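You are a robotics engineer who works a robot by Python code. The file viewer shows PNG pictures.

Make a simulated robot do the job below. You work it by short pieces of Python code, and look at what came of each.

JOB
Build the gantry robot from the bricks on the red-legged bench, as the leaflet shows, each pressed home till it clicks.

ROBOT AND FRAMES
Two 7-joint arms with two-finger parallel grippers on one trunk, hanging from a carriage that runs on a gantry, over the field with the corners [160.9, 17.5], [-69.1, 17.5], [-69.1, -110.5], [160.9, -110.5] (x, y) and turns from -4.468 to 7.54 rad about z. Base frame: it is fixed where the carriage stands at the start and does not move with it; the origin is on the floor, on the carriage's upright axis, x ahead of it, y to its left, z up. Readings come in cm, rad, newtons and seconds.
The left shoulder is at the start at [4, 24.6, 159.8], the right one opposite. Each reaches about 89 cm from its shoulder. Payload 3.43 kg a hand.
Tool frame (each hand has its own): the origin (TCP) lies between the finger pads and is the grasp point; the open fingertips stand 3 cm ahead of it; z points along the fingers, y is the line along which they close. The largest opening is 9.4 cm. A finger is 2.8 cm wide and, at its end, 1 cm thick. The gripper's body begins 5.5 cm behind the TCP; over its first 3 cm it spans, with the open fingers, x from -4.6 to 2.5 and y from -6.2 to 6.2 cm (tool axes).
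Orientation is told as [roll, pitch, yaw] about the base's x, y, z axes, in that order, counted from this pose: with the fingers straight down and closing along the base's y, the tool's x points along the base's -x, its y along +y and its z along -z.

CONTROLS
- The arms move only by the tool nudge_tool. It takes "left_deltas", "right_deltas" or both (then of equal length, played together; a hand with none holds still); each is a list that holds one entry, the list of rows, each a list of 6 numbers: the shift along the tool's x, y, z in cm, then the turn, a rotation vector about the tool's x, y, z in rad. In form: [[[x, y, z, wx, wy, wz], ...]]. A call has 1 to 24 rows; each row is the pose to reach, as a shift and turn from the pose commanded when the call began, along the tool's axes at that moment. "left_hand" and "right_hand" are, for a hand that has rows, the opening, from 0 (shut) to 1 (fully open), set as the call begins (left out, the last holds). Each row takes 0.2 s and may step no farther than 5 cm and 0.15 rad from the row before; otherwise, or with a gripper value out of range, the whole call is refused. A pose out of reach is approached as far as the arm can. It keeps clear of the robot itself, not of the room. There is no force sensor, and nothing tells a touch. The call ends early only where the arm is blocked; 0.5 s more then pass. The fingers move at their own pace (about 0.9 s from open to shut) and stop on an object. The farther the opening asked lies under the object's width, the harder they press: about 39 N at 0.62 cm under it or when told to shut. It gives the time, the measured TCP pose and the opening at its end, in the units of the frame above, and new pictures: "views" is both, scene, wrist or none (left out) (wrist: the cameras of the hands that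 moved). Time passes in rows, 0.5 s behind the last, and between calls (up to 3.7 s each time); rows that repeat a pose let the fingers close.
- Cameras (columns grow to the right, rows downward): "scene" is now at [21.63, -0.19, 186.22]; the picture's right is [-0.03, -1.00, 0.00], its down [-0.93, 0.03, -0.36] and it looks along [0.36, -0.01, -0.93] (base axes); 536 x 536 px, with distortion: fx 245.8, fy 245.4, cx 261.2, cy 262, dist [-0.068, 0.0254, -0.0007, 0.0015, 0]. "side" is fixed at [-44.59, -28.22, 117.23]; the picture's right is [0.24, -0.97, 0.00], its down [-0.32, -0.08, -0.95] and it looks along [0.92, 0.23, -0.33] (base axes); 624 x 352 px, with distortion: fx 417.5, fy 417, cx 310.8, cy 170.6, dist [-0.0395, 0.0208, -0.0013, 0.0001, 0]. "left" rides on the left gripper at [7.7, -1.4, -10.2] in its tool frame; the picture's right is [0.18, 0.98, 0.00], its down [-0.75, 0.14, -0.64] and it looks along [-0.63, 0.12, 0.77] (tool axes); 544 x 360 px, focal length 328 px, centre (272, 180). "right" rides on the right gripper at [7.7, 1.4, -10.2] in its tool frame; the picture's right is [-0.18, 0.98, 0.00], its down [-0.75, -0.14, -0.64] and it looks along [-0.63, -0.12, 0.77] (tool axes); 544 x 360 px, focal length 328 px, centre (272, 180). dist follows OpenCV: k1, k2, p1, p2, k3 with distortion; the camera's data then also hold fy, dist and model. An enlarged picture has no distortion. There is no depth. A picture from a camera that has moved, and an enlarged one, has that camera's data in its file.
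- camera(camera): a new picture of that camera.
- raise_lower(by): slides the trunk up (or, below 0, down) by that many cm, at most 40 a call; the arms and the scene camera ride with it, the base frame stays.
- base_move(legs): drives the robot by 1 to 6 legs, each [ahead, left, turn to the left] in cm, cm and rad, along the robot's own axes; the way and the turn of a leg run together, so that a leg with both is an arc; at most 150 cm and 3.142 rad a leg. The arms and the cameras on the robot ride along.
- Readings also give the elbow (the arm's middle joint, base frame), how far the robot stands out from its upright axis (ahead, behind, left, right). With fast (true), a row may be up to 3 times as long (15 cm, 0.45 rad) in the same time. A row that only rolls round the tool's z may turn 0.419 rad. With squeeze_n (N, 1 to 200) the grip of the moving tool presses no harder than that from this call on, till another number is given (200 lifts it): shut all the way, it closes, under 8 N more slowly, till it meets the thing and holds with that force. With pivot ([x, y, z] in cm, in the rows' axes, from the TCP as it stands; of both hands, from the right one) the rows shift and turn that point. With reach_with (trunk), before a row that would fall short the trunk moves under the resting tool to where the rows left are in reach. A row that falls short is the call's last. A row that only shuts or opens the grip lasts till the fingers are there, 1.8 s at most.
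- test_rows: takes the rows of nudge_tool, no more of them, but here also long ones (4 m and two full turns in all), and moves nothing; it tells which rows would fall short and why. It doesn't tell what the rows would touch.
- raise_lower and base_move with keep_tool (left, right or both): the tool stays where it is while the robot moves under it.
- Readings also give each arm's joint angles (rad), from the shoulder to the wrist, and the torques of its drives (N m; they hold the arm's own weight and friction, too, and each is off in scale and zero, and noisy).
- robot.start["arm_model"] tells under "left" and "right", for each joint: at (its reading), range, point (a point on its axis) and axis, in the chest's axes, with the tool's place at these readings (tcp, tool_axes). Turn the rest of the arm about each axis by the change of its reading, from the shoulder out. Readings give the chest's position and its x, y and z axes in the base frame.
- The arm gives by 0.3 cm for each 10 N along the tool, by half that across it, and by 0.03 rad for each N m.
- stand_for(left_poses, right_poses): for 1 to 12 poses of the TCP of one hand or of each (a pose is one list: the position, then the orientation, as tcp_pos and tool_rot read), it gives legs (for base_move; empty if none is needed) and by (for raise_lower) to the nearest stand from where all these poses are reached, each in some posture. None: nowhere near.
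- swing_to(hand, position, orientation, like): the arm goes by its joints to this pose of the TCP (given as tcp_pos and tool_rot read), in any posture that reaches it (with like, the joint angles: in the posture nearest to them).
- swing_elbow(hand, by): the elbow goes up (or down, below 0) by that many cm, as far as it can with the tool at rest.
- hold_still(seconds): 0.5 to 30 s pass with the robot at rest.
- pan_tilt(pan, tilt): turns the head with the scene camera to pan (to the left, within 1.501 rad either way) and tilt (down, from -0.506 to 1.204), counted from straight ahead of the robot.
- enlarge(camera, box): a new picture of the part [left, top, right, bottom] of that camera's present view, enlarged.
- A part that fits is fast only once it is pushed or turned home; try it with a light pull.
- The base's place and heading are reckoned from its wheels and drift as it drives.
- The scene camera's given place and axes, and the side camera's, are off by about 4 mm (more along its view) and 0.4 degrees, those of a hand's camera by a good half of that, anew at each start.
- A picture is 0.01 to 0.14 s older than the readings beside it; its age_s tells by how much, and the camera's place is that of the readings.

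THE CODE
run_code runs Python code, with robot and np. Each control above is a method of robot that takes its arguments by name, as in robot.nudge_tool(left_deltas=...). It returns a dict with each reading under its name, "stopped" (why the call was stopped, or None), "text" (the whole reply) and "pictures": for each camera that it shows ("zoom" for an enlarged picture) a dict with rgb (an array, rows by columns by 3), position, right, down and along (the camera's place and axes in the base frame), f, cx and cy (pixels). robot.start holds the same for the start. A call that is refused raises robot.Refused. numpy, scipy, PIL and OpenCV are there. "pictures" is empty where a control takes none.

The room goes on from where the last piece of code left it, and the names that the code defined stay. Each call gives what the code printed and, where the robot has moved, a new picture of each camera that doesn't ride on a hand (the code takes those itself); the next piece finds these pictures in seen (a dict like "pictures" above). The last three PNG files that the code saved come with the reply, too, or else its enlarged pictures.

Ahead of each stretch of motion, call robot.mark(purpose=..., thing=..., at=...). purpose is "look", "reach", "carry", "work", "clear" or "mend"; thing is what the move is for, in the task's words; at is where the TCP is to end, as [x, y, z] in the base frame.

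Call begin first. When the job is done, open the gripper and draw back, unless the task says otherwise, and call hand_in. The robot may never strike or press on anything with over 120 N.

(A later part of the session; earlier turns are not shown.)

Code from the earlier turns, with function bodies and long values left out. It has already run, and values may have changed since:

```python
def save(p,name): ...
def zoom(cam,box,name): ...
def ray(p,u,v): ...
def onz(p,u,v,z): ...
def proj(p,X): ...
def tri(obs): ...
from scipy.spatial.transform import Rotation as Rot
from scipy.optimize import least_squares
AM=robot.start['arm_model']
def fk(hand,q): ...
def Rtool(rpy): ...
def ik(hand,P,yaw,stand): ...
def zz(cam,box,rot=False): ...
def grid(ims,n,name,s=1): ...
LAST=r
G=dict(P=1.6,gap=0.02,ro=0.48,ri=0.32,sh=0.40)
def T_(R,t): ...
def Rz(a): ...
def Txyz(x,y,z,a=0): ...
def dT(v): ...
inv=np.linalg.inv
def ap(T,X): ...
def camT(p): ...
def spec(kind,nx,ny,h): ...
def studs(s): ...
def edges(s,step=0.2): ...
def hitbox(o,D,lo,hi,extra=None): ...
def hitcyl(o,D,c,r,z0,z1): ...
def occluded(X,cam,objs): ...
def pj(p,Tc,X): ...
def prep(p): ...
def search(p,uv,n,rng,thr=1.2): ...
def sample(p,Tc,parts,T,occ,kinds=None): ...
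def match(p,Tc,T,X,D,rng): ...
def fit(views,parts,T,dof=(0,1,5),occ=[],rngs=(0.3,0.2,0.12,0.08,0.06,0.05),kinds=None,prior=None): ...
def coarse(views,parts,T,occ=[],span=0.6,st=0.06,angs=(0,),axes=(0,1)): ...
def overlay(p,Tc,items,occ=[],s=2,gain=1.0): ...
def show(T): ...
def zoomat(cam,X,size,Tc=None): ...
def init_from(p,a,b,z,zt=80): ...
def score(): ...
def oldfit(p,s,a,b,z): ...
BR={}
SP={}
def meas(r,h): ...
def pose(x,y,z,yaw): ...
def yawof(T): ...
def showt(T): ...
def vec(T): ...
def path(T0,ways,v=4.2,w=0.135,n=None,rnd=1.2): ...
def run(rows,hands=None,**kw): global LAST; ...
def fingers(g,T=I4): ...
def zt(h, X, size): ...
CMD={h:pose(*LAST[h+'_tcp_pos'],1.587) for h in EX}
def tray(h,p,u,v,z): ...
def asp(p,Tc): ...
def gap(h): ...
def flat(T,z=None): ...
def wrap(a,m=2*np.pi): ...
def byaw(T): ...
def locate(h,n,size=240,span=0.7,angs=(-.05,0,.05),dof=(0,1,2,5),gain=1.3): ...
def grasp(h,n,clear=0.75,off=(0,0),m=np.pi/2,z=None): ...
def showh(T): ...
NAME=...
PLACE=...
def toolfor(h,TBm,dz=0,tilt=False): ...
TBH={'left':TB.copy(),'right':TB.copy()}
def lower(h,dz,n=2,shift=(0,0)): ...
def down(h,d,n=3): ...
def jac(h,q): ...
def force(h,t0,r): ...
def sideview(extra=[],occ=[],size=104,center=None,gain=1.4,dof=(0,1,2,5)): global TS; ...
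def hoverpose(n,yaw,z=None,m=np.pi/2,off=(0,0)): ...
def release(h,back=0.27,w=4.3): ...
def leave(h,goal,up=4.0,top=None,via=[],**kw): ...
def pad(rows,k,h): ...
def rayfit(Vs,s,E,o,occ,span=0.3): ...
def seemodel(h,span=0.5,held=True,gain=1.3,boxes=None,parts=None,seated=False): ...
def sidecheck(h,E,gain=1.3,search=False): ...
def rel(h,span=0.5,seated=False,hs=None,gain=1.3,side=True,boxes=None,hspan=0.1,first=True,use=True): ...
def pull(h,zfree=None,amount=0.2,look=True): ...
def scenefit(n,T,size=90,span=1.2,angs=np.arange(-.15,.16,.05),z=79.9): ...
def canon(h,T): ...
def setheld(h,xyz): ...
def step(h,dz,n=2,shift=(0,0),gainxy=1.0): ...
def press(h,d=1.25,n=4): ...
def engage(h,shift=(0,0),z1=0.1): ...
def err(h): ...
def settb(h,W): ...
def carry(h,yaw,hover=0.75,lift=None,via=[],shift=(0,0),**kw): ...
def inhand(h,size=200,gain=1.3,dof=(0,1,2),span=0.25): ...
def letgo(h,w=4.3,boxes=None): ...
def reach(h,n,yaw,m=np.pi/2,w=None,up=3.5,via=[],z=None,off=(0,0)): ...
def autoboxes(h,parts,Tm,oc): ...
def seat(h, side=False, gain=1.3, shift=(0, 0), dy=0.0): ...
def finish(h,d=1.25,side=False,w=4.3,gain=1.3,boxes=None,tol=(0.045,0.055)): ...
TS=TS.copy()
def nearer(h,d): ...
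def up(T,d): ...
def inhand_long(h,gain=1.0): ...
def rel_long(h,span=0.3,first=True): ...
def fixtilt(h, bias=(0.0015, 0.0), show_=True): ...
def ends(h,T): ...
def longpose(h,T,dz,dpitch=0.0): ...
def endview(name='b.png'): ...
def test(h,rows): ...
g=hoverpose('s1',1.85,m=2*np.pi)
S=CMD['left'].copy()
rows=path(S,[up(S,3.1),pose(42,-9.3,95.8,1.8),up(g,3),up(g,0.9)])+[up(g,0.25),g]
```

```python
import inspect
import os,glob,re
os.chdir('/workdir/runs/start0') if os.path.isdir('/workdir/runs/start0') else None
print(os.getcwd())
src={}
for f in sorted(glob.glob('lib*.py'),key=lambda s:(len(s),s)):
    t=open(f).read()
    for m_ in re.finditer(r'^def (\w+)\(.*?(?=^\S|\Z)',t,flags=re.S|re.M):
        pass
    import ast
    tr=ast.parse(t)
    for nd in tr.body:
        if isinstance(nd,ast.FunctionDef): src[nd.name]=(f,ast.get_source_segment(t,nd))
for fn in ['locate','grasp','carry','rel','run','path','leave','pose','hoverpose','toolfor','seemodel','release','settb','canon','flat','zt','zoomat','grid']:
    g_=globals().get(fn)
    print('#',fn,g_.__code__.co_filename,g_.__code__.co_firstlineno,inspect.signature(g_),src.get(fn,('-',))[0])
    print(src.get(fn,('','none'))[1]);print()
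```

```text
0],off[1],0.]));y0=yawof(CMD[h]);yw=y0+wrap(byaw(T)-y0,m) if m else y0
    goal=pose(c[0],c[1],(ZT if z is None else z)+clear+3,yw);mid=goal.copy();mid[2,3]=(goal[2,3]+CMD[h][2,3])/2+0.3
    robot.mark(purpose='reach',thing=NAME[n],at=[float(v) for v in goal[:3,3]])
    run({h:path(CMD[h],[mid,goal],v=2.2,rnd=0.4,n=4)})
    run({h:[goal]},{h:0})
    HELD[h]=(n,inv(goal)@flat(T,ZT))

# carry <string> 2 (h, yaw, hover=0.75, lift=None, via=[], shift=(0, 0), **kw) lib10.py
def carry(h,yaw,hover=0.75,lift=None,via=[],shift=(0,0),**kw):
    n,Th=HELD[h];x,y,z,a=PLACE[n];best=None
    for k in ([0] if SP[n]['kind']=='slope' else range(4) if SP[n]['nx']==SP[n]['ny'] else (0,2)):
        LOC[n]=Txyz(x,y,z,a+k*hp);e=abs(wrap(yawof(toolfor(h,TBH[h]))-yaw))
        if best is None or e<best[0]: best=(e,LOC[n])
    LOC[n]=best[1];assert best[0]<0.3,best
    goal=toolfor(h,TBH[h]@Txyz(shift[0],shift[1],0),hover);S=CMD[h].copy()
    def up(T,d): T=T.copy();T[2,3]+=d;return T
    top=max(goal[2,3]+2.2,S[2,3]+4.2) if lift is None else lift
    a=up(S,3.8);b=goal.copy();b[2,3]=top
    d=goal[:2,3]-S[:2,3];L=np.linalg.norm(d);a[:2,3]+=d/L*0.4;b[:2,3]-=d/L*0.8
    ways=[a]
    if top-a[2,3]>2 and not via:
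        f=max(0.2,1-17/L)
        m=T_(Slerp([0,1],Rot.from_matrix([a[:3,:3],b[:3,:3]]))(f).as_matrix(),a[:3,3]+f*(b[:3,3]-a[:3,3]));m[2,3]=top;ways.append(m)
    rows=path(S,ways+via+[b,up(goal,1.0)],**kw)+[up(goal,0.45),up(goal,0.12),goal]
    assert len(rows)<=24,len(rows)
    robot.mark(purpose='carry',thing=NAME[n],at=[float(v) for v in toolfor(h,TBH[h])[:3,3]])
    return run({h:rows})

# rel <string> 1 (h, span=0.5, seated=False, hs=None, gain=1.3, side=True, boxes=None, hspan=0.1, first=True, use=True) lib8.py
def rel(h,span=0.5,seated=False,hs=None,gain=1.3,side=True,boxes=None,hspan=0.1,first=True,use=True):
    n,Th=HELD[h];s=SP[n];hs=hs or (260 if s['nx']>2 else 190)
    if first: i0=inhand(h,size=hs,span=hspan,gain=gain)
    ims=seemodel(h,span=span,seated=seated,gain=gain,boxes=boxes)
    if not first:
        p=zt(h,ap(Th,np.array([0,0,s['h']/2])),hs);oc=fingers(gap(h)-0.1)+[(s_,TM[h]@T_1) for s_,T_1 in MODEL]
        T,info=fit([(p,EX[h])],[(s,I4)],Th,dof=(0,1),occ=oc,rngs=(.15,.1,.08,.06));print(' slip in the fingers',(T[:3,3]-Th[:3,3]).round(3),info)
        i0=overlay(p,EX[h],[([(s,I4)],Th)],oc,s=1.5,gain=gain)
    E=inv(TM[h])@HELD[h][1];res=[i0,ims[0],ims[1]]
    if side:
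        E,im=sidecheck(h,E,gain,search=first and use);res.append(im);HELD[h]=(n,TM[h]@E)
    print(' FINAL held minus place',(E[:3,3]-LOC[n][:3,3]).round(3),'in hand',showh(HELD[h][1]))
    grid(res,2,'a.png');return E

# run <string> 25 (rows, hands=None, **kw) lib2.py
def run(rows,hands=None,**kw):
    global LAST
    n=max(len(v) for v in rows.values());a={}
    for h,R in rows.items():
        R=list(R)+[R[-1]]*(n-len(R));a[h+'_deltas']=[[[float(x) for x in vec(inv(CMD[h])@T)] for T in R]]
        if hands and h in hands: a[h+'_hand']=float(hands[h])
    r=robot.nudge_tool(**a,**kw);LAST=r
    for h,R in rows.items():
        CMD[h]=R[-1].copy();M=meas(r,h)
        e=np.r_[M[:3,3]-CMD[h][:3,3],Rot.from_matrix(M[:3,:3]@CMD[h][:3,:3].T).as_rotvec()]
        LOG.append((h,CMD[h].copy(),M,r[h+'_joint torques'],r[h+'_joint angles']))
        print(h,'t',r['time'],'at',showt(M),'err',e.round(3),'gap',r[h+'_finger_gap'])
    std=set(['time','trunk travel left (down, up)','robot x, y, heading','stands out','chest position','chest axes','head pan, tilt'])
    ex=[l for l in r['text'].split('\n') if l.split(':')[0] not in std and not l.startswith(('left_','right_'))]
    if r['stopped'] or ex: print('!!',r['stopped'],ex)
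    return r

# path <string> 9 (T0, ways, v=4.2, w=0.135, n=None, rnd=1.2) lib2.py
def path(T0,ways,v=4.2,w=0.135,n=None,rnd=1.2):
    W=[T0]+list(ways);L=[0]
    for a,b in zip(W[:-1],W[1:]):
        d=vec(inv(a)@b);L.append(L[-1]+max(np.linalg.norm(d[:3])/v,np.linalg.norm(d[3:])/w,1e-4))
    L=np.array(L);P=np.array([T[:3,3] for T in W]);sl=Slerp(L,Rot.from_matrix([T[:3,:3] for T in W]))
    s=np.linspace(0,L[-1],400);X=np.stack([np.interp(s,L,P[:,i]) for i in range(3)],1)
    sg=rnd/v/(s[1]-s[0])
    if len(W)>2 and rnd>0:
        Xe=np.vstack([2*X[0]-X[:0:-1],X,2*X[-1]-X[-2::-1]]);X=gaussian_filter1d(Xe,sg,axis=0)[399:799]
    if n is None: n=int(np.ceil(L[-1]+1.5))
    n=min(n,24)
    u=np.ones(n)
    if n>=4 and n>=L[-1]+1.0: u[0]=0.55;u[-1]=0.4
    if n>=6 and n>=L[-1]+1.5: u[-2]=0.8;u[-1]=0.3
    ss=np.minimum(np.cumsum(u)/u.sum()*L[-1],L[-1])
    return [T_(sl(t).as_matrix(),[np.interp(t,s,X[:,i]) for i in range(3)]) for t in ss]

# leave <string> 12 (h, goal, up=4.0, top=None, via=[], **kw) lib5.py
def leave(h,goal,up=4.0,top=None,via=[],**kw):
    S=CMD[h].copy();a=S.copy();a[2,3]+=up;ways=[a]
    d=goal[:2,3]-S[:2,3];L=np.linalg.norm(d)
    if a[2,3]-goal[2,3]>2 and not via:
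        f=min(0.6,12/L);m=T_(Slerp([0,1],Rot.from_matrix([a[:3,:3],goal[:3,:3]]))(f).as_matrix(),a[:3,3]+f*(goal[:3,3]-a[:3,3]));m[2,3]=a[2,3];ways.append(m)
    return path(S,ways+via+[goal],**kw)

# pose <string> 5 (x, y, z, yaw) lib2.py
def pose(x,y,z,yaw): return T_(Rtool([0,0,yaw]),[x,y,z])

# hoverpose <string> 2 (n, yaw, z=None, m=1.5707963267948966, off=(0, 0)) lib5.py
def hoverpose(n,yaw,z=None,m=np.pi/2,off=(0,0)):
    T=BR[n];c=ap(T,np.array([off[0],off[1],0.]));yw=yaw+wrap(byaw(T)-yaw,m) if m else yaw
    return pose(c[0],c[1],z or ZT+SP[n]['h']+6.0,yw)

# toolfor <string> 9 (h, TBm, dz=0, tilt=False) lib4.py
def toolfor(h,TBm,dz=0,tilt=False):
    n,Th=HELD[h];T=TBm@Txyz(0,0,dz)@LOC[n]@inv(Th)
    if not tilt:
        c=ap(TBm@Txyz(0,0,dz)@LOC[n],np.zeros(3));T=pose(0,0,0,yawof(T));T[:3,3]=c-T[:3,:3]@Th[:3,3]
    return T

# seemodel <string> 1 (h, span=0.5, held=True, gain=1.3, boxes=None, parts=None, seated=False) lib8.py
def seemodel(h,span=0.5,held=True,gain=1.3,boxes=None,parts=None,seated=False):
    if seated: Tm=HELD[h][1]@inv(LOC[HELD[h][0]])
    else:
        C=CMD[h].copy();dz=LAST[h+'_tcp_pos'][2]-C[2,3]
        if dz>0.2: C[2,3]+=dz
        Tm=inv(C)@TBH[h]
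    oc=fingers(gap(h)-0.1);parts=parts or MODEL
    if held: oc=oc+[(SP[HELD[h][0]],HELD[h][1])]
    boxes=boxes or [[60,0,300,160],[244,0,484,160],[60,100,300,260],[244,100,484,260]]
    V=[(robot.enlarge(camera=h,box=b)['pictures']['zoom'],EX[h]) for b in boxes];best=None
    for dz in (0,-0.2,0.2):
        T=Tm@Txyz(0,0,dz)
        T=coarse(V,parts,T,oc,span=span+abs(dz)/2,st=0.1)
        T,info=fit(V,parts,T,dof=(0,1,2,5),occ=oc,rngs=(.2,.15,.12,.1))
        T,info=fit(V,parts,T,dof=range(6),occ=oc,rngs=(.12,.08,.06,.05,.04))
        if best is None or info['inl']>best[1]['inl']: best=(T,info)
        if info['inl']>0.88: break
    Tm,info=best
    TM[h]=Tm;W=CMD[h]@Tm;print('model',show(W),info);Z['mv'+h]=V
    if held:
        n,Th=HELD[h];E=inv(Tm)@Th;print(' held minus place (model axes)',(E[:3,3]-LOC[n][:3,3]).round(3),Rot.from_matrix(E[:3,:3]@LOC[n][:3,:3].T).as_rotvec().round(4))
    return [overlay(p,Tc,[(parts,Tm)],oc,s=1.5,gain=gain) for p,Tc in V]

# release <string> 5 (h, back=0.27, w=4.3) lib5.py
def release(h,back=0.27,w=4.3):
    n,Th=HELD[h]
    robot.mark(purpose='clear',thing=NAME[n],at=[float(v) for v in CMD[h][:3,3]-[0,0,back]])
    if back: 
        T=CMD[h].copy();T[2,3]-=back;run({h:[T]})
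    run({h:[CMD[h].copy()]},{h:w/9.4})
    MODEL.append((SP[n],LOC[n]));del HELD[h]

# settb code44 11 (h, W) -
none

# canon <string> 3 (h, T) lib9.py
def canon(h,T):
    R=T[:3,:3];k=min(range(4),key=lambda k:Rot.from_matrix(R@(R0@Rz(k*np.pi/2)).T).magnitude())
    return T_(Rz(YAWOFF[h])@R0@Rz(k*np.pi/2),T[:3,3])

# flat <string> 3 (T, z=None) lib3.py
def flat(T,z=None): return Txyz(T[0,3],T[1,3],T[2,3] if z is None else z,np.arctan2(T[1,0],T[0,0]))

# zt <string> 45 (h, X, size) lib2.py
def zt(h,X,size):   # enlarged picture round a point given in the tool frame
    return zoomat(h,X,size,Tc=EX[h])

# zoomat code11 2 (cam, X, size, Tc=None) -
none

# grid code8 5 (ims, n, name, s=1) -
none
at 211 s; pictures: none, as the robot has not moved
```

```python
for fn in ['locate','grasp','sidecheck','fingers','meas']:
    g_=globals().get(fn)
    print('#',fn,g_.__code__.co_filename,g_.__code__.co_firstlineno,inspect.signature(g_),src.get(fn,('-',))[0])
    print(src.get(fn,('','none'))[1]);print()
print(PLACE)
for n in ['s1','s2','k2','op','cyl']:
    print(n,NAME[n],{k:v for k,v in SP[n].items() if np.isscalar(v)},show(BR[n]))
print({h:showt(CMD[h]) for h in CMD})
print(LAST['text'])
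print(os.listdir('.'))
```

```text
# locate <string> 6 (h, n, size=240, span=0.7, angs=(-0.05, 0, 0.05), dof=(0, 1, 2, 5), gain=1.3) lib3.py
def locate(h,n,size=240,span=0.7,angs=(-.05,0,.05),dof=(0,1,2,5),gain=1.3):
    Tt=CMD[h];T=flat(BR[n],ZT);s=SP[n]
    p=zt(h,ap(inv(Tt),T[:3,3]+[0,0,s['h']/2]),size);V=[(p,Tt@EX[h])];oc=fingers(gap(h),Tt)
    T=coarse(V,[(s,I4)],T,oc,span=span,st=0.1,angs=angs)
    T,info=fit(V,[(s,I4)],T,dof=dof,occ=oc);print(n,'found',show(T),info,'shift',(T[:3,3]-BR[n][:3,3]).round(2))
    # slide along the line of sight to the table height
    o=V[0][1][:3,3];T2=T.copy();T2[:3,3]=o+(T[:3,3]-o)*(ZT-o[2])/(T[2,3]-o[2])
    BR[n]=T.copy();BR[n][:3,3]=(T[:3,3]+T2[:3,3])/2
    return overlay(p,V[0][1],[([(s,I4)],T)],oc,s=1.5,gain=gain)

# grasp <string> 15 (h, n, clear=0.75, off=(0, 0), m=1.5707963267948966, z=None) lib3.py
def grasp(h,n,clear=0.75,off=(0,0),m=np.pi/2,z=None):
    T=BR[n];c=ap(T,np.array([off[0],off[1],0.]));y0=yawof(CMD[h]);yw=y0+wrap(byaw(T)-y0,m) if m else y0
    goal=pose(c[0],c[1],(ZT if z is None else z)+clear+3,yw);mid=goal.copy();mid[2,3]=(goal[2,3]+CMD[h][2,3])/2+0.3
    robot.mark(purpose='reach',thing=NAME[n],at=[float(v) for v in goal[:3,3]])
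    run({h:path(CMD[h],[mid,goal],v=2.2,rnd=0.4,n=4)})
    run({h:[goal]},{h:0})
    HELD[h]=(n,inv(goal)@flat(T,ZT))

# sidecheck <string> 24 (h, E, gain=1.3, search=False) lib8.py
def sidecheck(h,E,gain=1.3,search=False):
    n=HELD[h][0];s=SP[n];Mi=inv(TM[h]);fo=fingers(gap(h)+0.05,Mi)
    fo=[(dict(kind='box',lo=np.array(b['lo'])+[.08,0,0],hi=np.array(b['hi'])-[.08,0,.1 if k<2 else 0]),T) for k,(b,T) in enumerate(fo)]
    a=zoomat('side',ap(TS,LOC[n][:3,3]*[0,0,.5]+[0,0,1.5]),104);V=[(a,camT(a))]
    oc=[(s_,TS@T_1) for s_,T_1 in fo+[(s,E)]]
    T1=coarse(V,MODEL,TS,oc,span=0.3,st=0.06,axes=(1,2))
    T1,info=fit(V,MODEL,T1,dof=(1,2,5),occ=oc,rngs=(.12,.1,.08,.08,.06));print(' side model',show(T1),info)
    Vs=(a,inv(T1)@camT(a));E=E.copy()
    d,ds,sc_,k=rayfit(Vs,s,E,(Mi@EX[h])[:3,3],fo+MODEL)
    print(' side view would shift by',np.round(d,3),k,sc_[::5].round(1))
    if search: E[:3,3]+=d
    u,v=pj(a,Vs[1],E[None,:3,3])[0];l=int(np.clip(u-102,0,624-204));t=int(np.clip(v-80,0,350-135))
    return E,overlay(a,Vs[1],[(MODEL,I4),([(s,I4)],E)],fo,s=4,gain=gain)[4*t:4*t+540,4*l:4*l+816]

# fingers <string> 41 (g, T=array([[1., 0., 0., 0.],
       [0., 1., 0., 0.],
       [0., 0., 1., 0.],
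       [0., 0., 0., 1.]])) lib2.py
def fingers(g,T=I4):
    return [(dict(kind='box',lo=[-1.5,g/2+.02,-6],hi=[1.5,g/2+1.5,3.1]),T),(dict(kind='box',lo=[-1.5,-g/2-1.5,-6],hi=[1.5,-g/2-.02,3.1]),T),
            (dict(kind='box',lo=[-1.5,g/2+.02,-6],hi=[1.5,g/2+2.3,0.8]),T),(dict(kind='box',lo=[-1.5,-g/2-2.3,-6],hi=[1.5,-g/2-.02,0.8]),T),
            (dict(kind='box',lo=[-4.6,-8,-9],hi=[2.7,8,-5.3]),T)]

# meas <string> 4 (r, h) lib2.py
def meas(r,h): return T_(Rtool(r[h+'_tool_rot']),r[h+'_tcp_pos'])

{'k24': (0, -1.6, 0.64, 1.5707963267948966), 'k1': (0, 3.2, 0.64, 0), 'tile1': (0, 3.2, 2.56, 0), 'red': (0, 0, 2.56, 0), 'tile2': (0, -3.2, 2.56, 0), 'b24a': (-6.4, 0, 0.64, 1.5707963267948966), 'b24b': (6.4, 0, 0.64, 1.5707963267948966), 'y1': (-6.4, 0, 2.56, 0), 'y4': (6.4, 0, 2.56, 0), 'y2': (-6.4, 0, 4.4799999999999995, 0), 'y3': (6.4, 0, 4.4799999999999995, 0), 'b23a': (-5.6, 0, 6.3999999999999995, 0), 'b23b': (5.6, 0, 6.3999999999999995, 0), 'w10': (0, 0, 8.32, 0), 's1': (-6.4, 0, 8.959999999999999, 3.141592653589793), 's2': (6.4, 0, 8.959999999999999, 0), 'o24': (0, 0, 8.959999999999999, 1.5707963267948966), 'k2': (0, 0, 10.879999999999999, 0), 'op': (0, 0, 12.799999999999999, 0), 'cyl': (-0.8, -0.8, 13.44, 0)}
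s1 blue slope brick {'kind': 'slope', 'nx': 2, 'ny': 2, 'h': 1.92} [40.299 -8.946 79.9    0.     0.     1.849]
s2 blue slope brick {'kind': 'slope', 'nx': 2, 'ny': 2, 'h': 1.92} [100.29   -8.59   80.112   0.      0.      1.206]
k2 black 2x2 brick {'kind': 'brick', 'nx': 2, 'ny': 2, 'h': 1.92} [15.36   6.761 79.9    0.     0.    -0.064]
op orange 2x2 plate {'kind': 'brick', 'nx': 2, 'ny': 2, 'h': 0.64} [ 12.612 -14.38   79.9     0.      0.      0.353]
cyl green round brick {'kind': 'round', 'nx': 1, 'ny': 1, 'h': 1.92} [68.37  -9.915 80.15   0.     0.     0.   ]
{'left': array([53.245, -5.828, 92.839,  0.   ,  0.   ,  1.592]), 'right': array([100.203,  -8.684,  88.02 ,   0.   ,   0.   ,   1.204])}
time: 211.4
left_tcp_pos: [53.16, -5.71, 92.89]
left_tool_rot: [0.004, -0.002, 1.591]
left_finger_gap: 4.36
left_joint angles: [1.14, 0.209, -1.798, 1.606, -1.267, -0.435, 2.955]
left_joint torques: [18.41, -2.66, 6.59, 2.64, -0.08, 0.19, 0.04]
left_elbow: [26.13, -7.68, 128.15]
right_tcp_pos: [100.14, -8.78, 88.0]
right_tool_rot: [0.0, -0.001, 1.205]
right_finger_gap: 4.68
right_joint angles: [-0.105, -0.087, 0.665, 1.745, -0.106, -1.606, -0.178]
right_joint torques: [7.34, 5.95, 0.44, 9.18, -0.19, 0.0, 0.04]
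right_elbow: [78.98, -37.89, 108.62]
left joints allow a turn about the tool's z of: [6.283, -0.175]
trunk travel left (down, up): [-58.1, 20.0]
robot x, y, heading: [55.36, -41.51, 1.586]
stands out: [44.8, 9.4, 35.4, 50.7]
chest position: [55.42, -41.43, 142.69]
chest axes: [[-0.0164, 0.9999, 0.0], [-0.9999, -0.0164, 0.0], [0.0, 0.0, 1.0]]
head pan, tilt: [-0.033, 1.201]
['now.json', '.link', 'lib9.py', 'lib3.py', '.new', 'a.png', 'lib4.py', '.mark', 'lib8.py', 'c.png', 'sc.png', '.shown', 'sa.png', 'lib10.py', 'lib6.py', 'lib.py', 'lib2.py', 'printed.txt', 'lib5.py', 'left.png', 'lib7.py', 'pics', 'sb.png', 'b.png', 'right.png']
at 211 s; pictures: none, as the robot has not moved
```

```python
from PIL import Image
p=robot.camera(camera='scene')['pictures']['scene'];Image.fromarray(p['rgb']).resize((1072,1072),Image.LANCZOS).save('sc.png')
p=robot.camera(camera='side')['pictures']['side'];Image.fromarray(p['rgb']).resize((1248,704),Image.LANCZOS).save('sd.png')
```

```text
at 211 s; pictures: sc.png, sd.png
```

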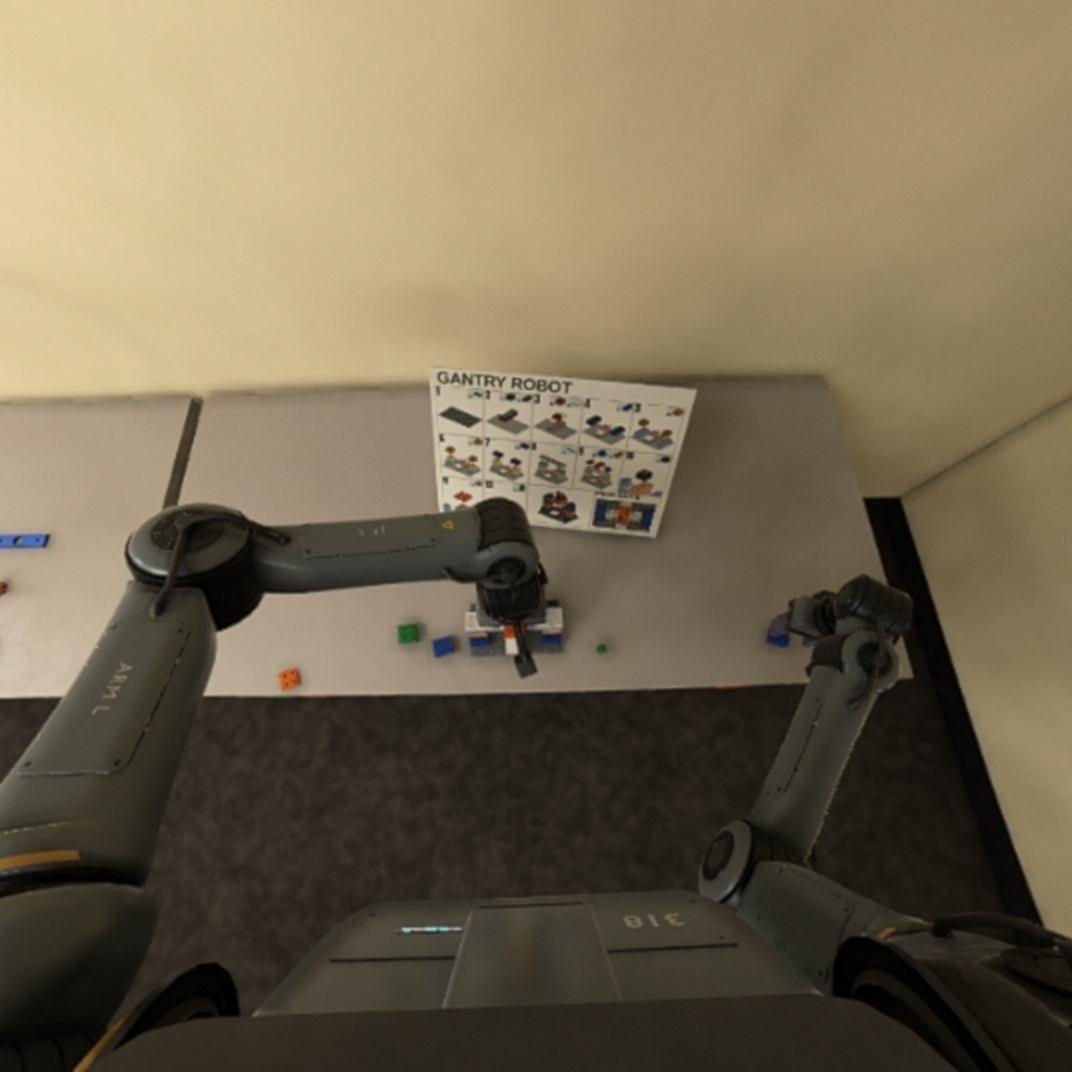

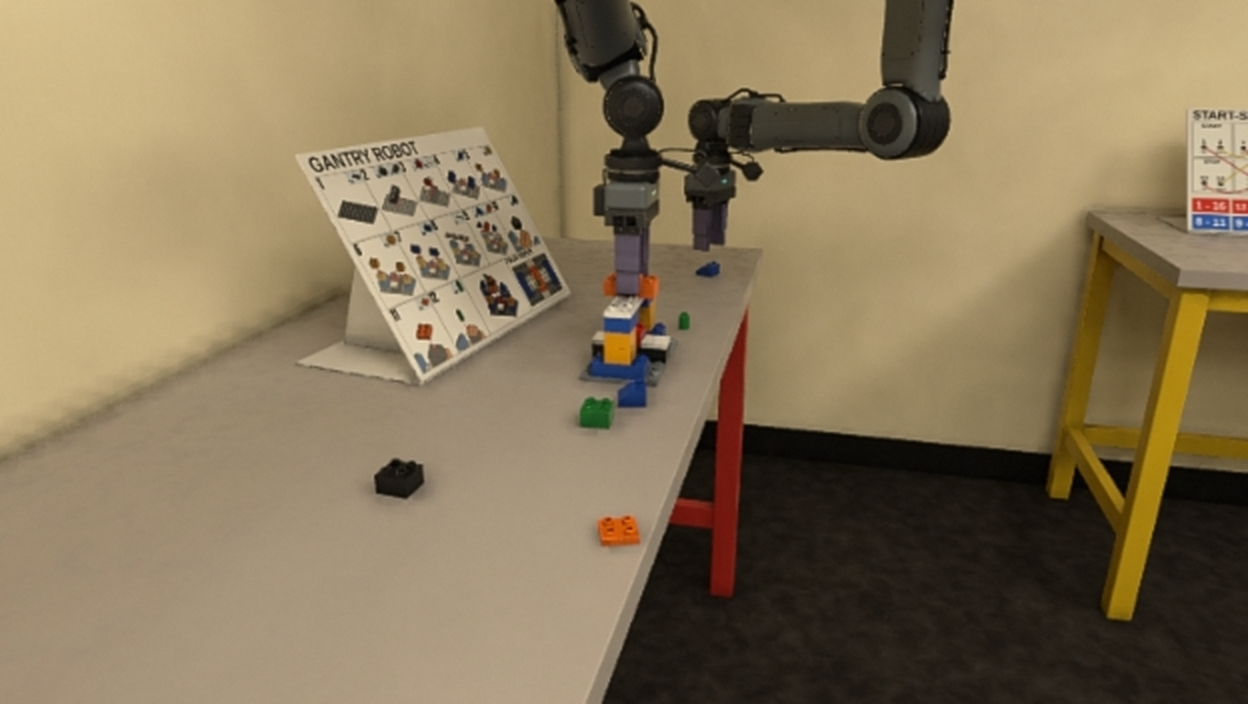

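```python
a=robot.enlarge(camera='scene',box=[262,215,342,275])['pictures']['zoom']['rgb']
b=robot.enlarge(camera='side',box=[180,90,290,195])['pictures']['zoom']['rgb']
print(a.shape,b.shape)
Image.fromarray(a).resize((a.shape[1]*2,a.shape[0]*2),Image.LANCZOS).save('a.png')
Image.fromarray(b).resize((b.shape[1]*2,b.shape[0]*2),Image.LANCZOS).save('b.png')
```

```text
(536, 536, 3) (350, 624, 3)
at 211 s; pictures: a.png, b.png
```

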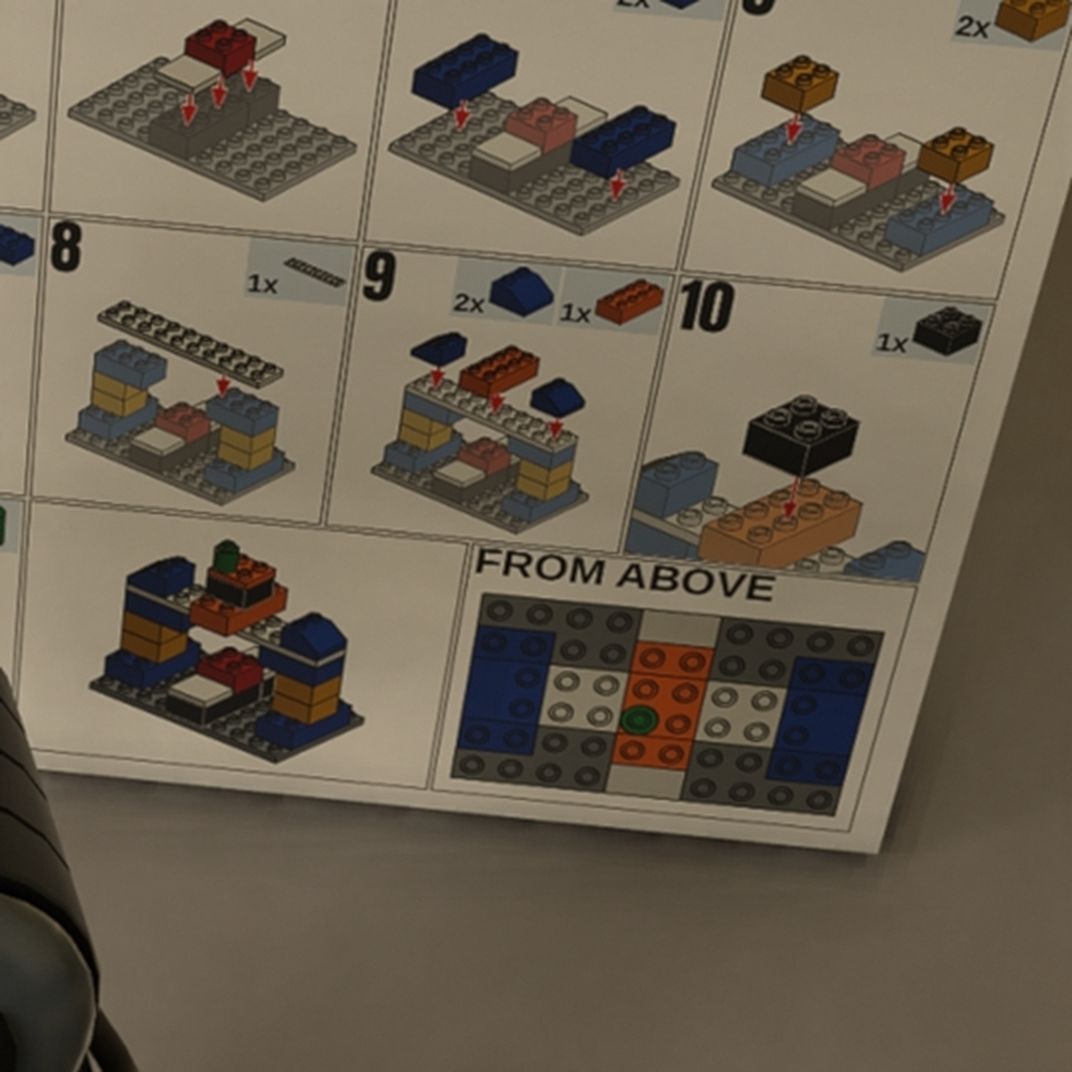

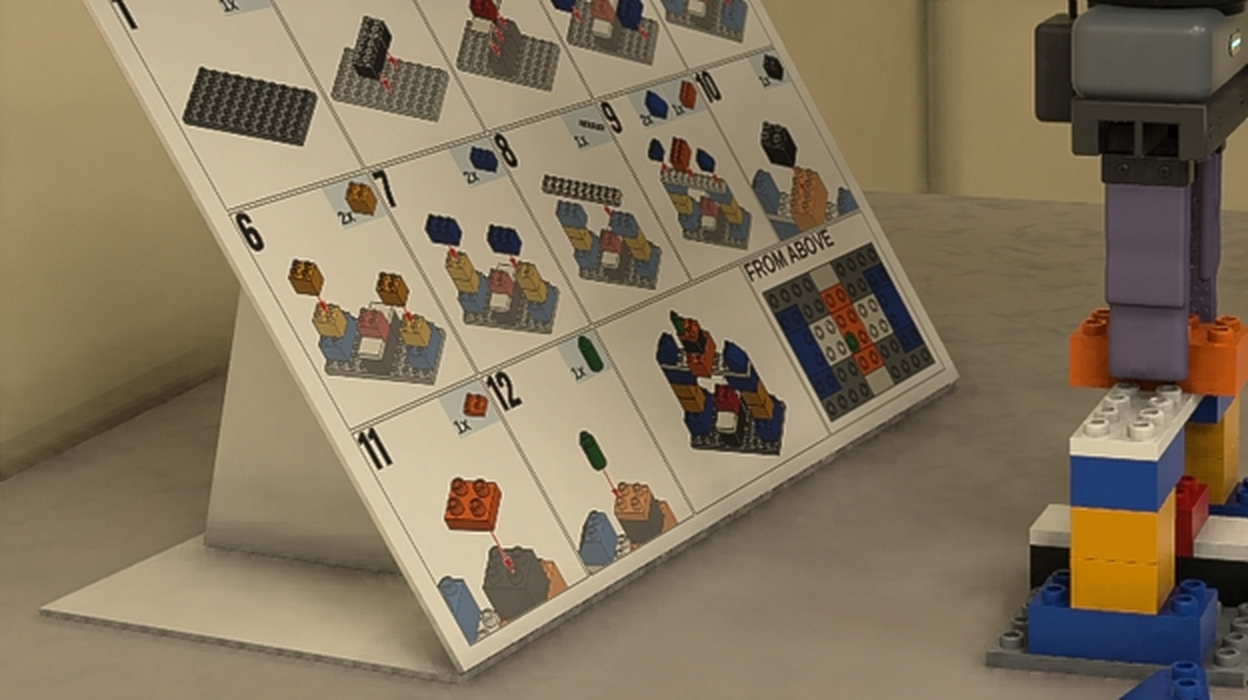

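```python
robot.mark(purpose='clear',thing=NAME['o24'],at=[53.2,-5.8,100.3])
z0=LAST['chest position'][2];L0=np.array(LAST['left_tcp_pos']);R0m=meas(LAST,'right')
r=robot.raise_lower(by=7.5,keep_tool='right');LAST=r;print(r['text'])
```

```text
time: 213.3
left_tcp_pos: [53.21, -5.83, 100.24]
left_tool_rot: [0.004, -0.002, 1.591]
left_finger_gap: 4.36
left_joint angles: [1.136, 0.209, -1.799, 1.604, -1.264, -0.438, 2.951]
left_joint torques: [18.94, -2.23, 6.72, 2.79, -0.24, 0.26, 0.09]
left_elbow: [25.96, -7.64, 135.62]
right_tcp_pos: [100.25, -8.69, 87.92]
right_tool_rot: [0.0, -0.001, 1.203]
right_finger_gap: 4.68
right_joint angles: [-0.089, -0.049, 0.641, 1.494, -0.084, -1.393, -0.175]
right_joint torques: [6.9, 6.18, 0.55, 9.07, -0.19, -0.12, 0.07]
right_elbow: [80.23, -37.72, 116.1]
trunk travel left (down, up): [-65.6, 12.5]
robot x, y, heading: [55.36, -41.51, 1.586]
stands out: [44.8, 9.4, 35.4, 50.8]
chest position: [55.47, -41.42, 150.32]
chest axes: [[-0.0164, 0.9999, 0.0], [-0.9999, -0.0164, -0.0001], [-0.0001, 0.0, 1.0]]
head pan, tilt: [-0.033, 1.201]
at 213 s; pictures: scene, side
```

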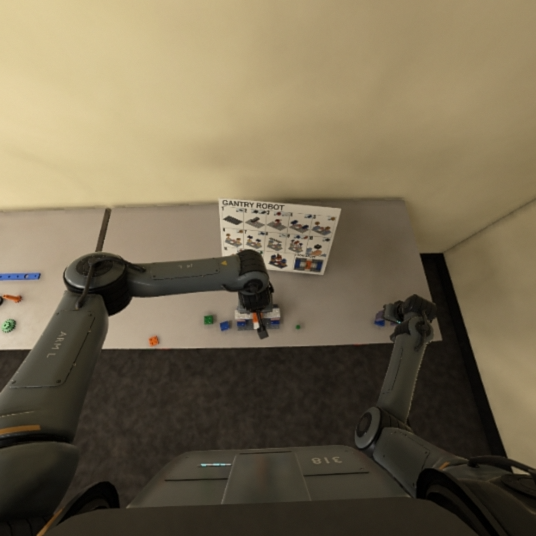

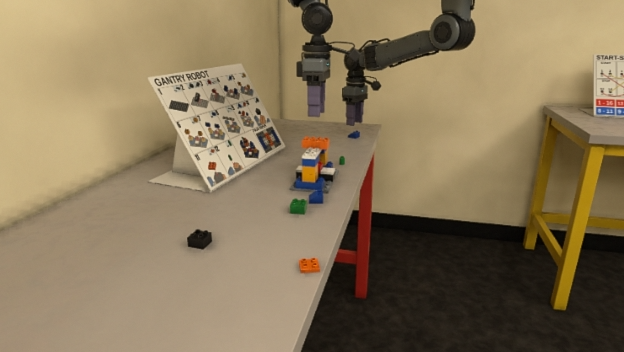

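```python
CMD['left'][2,3]+=7.5
g=hoverpose('s1',1.85,m=2*np.pi);print(showt(g))
print(test('left',[pose(42,-8.5,99,1.8),g,pose(42,-8.5,97,2.5),pose(46.85,-6.1,93,np.pi)]))
print(test('left',[pose(42,-8.5,99,1.8),g]))
```

```text
[40.299 -8.946 88.02   0.     0.     1.849]
left hand would fall short: row 3, 4 (row 3: joint 5, 7 at its end (1 is at the shoulder); short by 2.8 cm and 0.192 rad; another posture of the arm reaches the last pose; with reach_with the robot looks for a place from which the rows are in reach)
every row is in reach
at 213 s; pictures: scene, side
```

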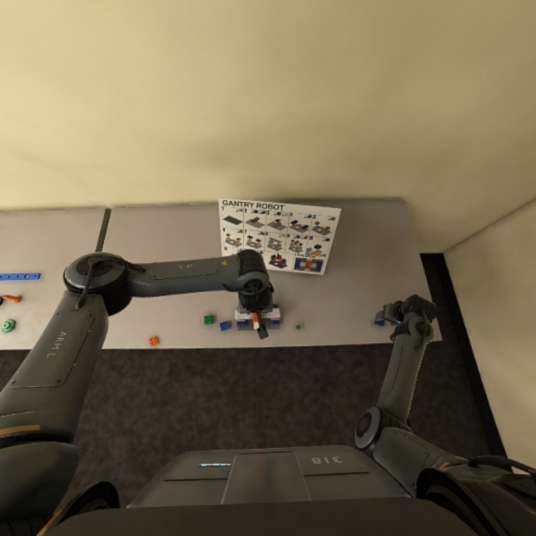

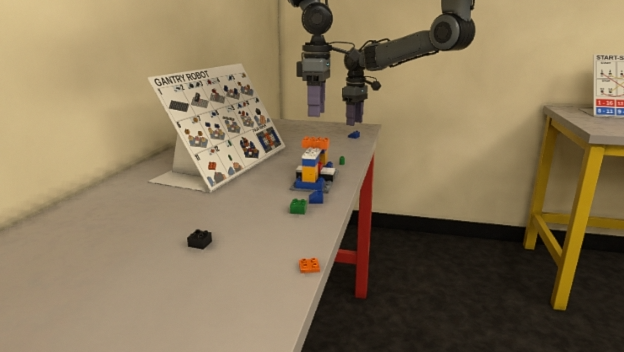

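```python
robot.mark(purpose='reach',thing=NAME['s1'],at=[40.3,-8.95,83.6])
r=robot.swing_elbow(hand='left',by=-17);LAST=r;print(r['text'])
print(test('left',[pose(42,-8.5,99,1.8),g,pose(42,-8.5,97,2.5),pose(46.85,-6.1,93,np.pi)]))
```

```text
time: 214.3
left_tcp_pos: [53.14, -5.84, 100.25]
left_tool_rot: [0.001, -0.001, 1.594]
left_finger_gap: 4.36
left_joint angles: [0.915, 0.239, -1.494, 1.56, -1.461, -0.634, 2.836]
left_joint torques: [17.83, -3.65, 5.64, 4.31, 0.05, 0.11, 0.08]
left_elbow: [25.16, -11.02, 129.87]
left hand out of reach, approached as far as the arm can: row 1
right_tcp_pos: [100.22, -8.72, 87.92]
right_tool_rot: [0.0, -0.001, 1.205]
right_finger_gap: 4.68
right_joint angles: [-0.091, -0.049, 0.641, 1.496, -0.084, -1.393, -0.175]
right_joint torques: [7.26, 6.57, 0.78, 9.08, -0.16, -0.07, 0.04]
right_elbow: [80.23, -37.72, 116.1]
trunk travel left (down, up): [-65.6, 12.5]
robot x, y, heading: [55.36, -41.51, 1.586]
stands out: [46.5, 9.4, 36.0, 50.7]
chest position: [55.47, -41.41, 150.28]
chest axes: [[-0.0164, 0.9999, 0.0001], [-0.9999, -0.0164, 0.0], [0.0, -0.0001, 1.0]]
head pan, tilt: [-0.033, 1.201]
left hand would fall short: row 3, 4 (row 3: joint 5, 7 at its end (1 is at the shoulder); short by 2.8 cm and 0.192 rad; another posture of the arm reaches the last pose; with reach_with the robot looks for a place from which the rows are in reach)
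at 214 s; pictures: scene, side
```

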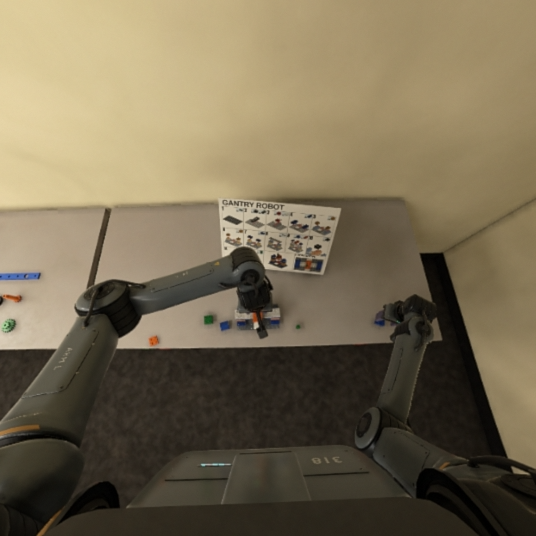

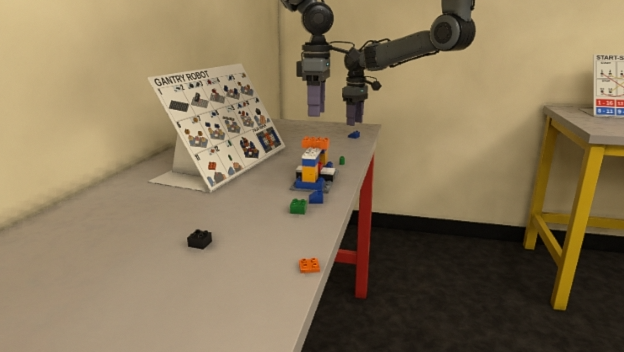

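```python
def chestT(r):
    return T_(np.array(r['chest axes']).T,r['chest position'])
C=chestT(LAST)
def fkw(h,q):
    p,R=fk(h,q);return C@T_(R,p)
q0=np.array(LAST['left_joint angles']);print(showt(fkw('left',q0)))
def ikw(h,Tw,qs,wn=0.05,idx=[1,2,4]):
    Tc=inv(C)@Tw;rg=np.array(AM[h]['range']);qn=np.array(AM[h]['at'])
    def f(q):
        a,b=fk(h,q);return np.r_[a-Tc[:3,3],30*Rot.from_matrix(Tc[:3,:3].T@b).as_rotvec(),wn*(q-qs)[idx]]
    s=least_squares(f,np.clip(qs,rg[:,0]+1e-3,rg[:,1]-1e-3),bounds=(rg[:,0],rg[:,1]));return s.x,np.linalg.norm(s.fun[:6])
for goal in [pose(40.3,-8.95,97,1.85),pose(40.3,-8.95,92,1.85),pose(38,-12,100,1.85)]:
    q1,e=ikw('left',goal,np.array([0,0,-0.4,1.7,0,-1.7,0.6]));print(q1.round(2),round(e,3))
    for t in np.linspace(0,1,11):
        T=fkw('left',q0+(q1-q0)*t);print('  ',round(t,1),T[:3,3].round(1),'tip',ap(T,np.array([0,0,3.])).round(1),'z',T[:3,2].round(2))
```

```text
[ 53.232  -5.769 100.257   0.002  -0.001   1.592]
[-0.25  0.09 -0.33  1.9   0.01 -1.64  0.59] 0.0
   0.0 [ 53.2  -5.8 100.3] tip [53.2 -5.8 97.3] z [-0.  0. -1.]
   0.1 [ 59.1  -6.2 100.9] tip [59.7 -6.  98. ] z [ 0.18  0.06 -0.98]
   0.2 [ 63.5  -5.7 102.4] tip [64.4 -5.3 99.6] z [ 0.32  0.13 -0.94]
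   0.3 [ 65.9  -4.4 104.1] tip [ 67.1  -3.8 101.4] z [ 0.4   0.22 -0.89]
   0.4 [ 66.2  -2.6 105.3] tip [ 67.5  -1.7 102.8] z [ 0.42  0.3  -0.86]
   0.5 [ 64.7  -0.8 105.8] tip [ 65.8   0.2 103.3] z [ 0.38  0.36 -0.85]
   0.6 [ 61.4   0.3 105.3] tip [ 62.3   1.5 102.7] z [ 0.31  0.39 -0.87]
   0.7 [ 56.9   0.4 103.8] tip [ 57.5   1.5 101.1] z [ 0.21  0.37 -0.91]
   0.8 [ 51.5  -1.1 101.6] tip [51.8 -0.2 98.8] z [ 0.12  0.29 -0.95]
   0.9 [45.8 -4.2 99.2] tip [45.9 -3.7 96.3] z [ 0.04  0.16 -0.99]
   1.0 [40.3 -8.9 97. ] tip [40.3 -8.9 94. ] z [ 0. -0. -1.]
[-0.24  0.08 -0.33  1.75  0.02 -1.5   0.58] 0.0
   0.0 [ 53.2  -5.8 100.3] tip [53.2 -5.8 97.3] z [-0.  0. -1.]
   0.1 [ 59.   -6.1 100.6] tip [59.5 -6.  97.7] z [ 0.18  0.05 -0.98]
   0.2 [ 63.2  -5.5 101.7] tip [64.1 -5.2 98.9] z [ 0.31  0.11 -0.94]
   0.3 [ 65.6  -4.1 102.9] tip [ 66.8  -3.6 100.2] z [ 0.39  0.19 -0.9 ]
   0.4 [ 66.1  -2.3 103.6] tip [ 67.3  -1.5 101. ] z [ 0.42  0.26 -0.87]
   0.5 [ 64.6  -0.5 103.5] tip [ 65.8   0.5 100.9] z [ 0.39  0.32 -0.86]
   0.6 [ 61.6   0.7 102.4] tip [62.5  1.7 99.8] z [ 0.33  0.35 -0.88]
   0.7 [ 57.1   0.7 100.4] tip [57.8  1.8 97.7] z [ 0.24  0.34 -0.91]
   0.8 [51.8 -0.7 97.7] tip [52.2  0.1 94.8] z [ 0.14  0.27 -0.95]
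   0.9 [46.1 -4.  94.7] tip [46.2 -3.5 91.8] z [ 0.06  0.15 -0.99]
   1.0 [40.3 -8.9 92. ] tip [40.3 -8.9 89. ] z [ 0. -0. -1.]
[-0.36  0.11 -0.28  2.07  0.02 -1.7   0.54] 0.0
   0.0 [ 53.2  -5.8 100.3] tip [53.2 -5.8 97.3] z [-0.  0. -1.]
   0.1 [ 59.4  -6.7 101.1] tip [60.  -6.6 98.1] z [ 0.19  0.06 -0.98]
   0.2 [ 63.9  -6.7 102.9] tip [ 64.9  -6.3 100.1] z [ 0.34  0.13 -0.93]
   0.3 [ 66.3  -5.6 104.9] tip [ 67.5  -5.  102.3] z [ 0.42  0.22 -0.88]
   0.4 [ 66.4  -4.  106.5] tip [ 67.8  -3.1 104. ] z [ 0.44  0.3  -0.84]
   0.5 [ 64.5  -2.3 107.3] tip [ 65.7  -1.2 104.8] z [ 0.4   0.37 -0.84]
   0.6 [ 60.8  -1.3 107. ] tip [ 61.7  -0.1 104.4] z [ 0.32  0.4  -0.86]
   0.7 [ 55.7  -1.5 105.6] tip [ 56.4  -0.4 103. ] z [ 0.22  0.38 -0.9 ]
   0.8 [ 49.8  -3.3 103.7] tip [ 50.2  -2.4 100.9] z [ 0.12  0.3  -0.95]
   0.9 [ 43.8  -6.9 101.7] tip [43.9 -6.4 98.7] z [ 0.04  0.16 -0.99]
   1.0 [ 38. -12. 100.] tip [ 38. -12.  97.] z [ 0. -0. -1.]
at 214 s; pictures: none, as the robot has not moved
```

```python
goal=pose(40.3,-8.95,97.5,1.85);q1,e=ikw('left',goal,np.array([0,0.05,-0.45,1.7,0,-1.7,0.6]));print(q1.round(2),e)
print(min(ap(fkw('left',q0+(q1-q0)*t),np.array([0,0,3.]))[2] for t in np.linspace(0,0.9,19)))
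robot.mark(purpose='reach',thing=NAME['s1'],at=[40.3,-8.95,83.6])
r=robot.swing_to(hand='left',position=[40.3,-8.95,97.5],orientation=[0,0,1.85],like=[float(v) for v in q1]);LAST=r;print(r['text'])
CMD['left']=goal.copy()
print(test('left',[g,pose(42,-8.5,97,2.5),pose(46.85,-6.1,93,np.pi)]))
```

```text
[-0.25  0.09 -0.33  1.91  0.03 -1.65  0.58] 1.2963255164849454e-05
96.6911598674207
time: 217.5
left_tcp_pos: [40.27, -8.95, 97.58]
left_tool_rot: [-0.006, -0.001, 1.847]
left_finger_gap: 4.36
left_joint angles: [-0.255, 0.075, -0.307, 1.915, -0.04, -1.648, 0.616]
left_joint torques: [6.5, -1.55, -1.02, 7.79, 0.03, 0.09, 0.06]
left_elbow: [29.42, -43.73, 116.86]
right_tcp_pos: [100.21, -8.71, 87.93]
right_tool_rot: [0.0, -0.001, 1.205]
right_finger_gap: 4.68
right_joint angles: [-0.089, -0.049, 0.641, 1.497, -0.084, -1.393, -0.175]
right_joint torques: [6.82, 6.94, 0.62, 9.1, -0.15, -0.03, 0.03]
right_elbow: [80.23, -37.72, 116.1]
trunk travel left (down, up): [-65.6, 12.5]
robot x, y, heading: [55.36, -41.51, 1.586]
stands out: [37.7, 9.4, 32.4, 50.7]
chest position: [55.46, -41.42, 150.28]
chest axes: [[-0.0164, 0.9999, 0.0], [-0.9999, -0.0164, 0.0001], [0.0001, 0.0, 1.0]]
head pan, tilt: [-0.033, 1.201]
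every row is in reach
at 218 s; pictures: scene, side
```

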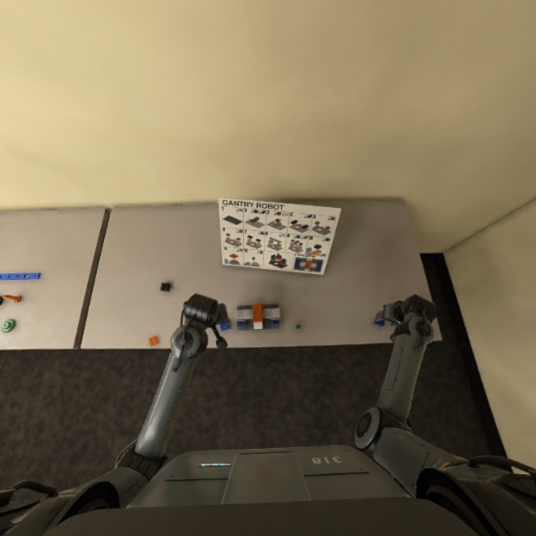

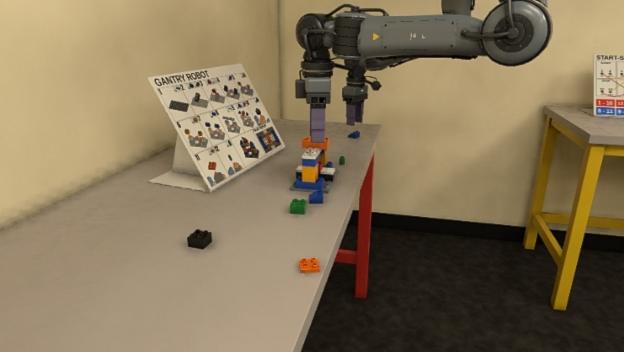

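```python
from PIL import ImageDraw
def drawbox(p,Tt,lo,hi,im,col,s):
    d=ImageDraw.Draw(im);Cn=np.array([[x,y,z] for x in (lo[0],hi[0]) for y in (lo[1],hi[1]) for z in (lo[2],hi[2])])
    uv=pj(p,camT(p),np.array([ap(Tt,c) for c in Cn]))*s
    for i in range(8):
        for j in range(i+1,8):
            if bin(i^j).count('1')==1: d.line([tuple(uv[i][:2]),tuple(uv[j][:2])],fill=col)
ims=[]
for cam,h,sz in [('scene','left',90),('side','left',110),('scene','right',90),('side','right',80)]:
    Tt=meas(LAST,h);p=zoomat(cam,ap(Tt,np.array([0,0,-4.])),sz);im=Image.fromarray(np.clip(p['rgb']*1.5,0,255).astype(np.uint8));s=1.5;im=im.resize((int(im.width*s),int(im.height*s)),Image.LANCZOS)
    drawbox(p,Tt,[-4.6,-6.2,-8.5],[2.5,6.2,-5.5],im,(255,0,0),s);ims.append(im)
W_=Image.new('RGB',(804+936,804*2))
W_.paste(ims[0],(0,0));W_.paste(ims[1],(804,0));W_.paste(ims[2],(0,804));W_.paste(ims[3],(804,804));W_.save('a.png')
```

```text
at 218 s; pictures: a.png
```

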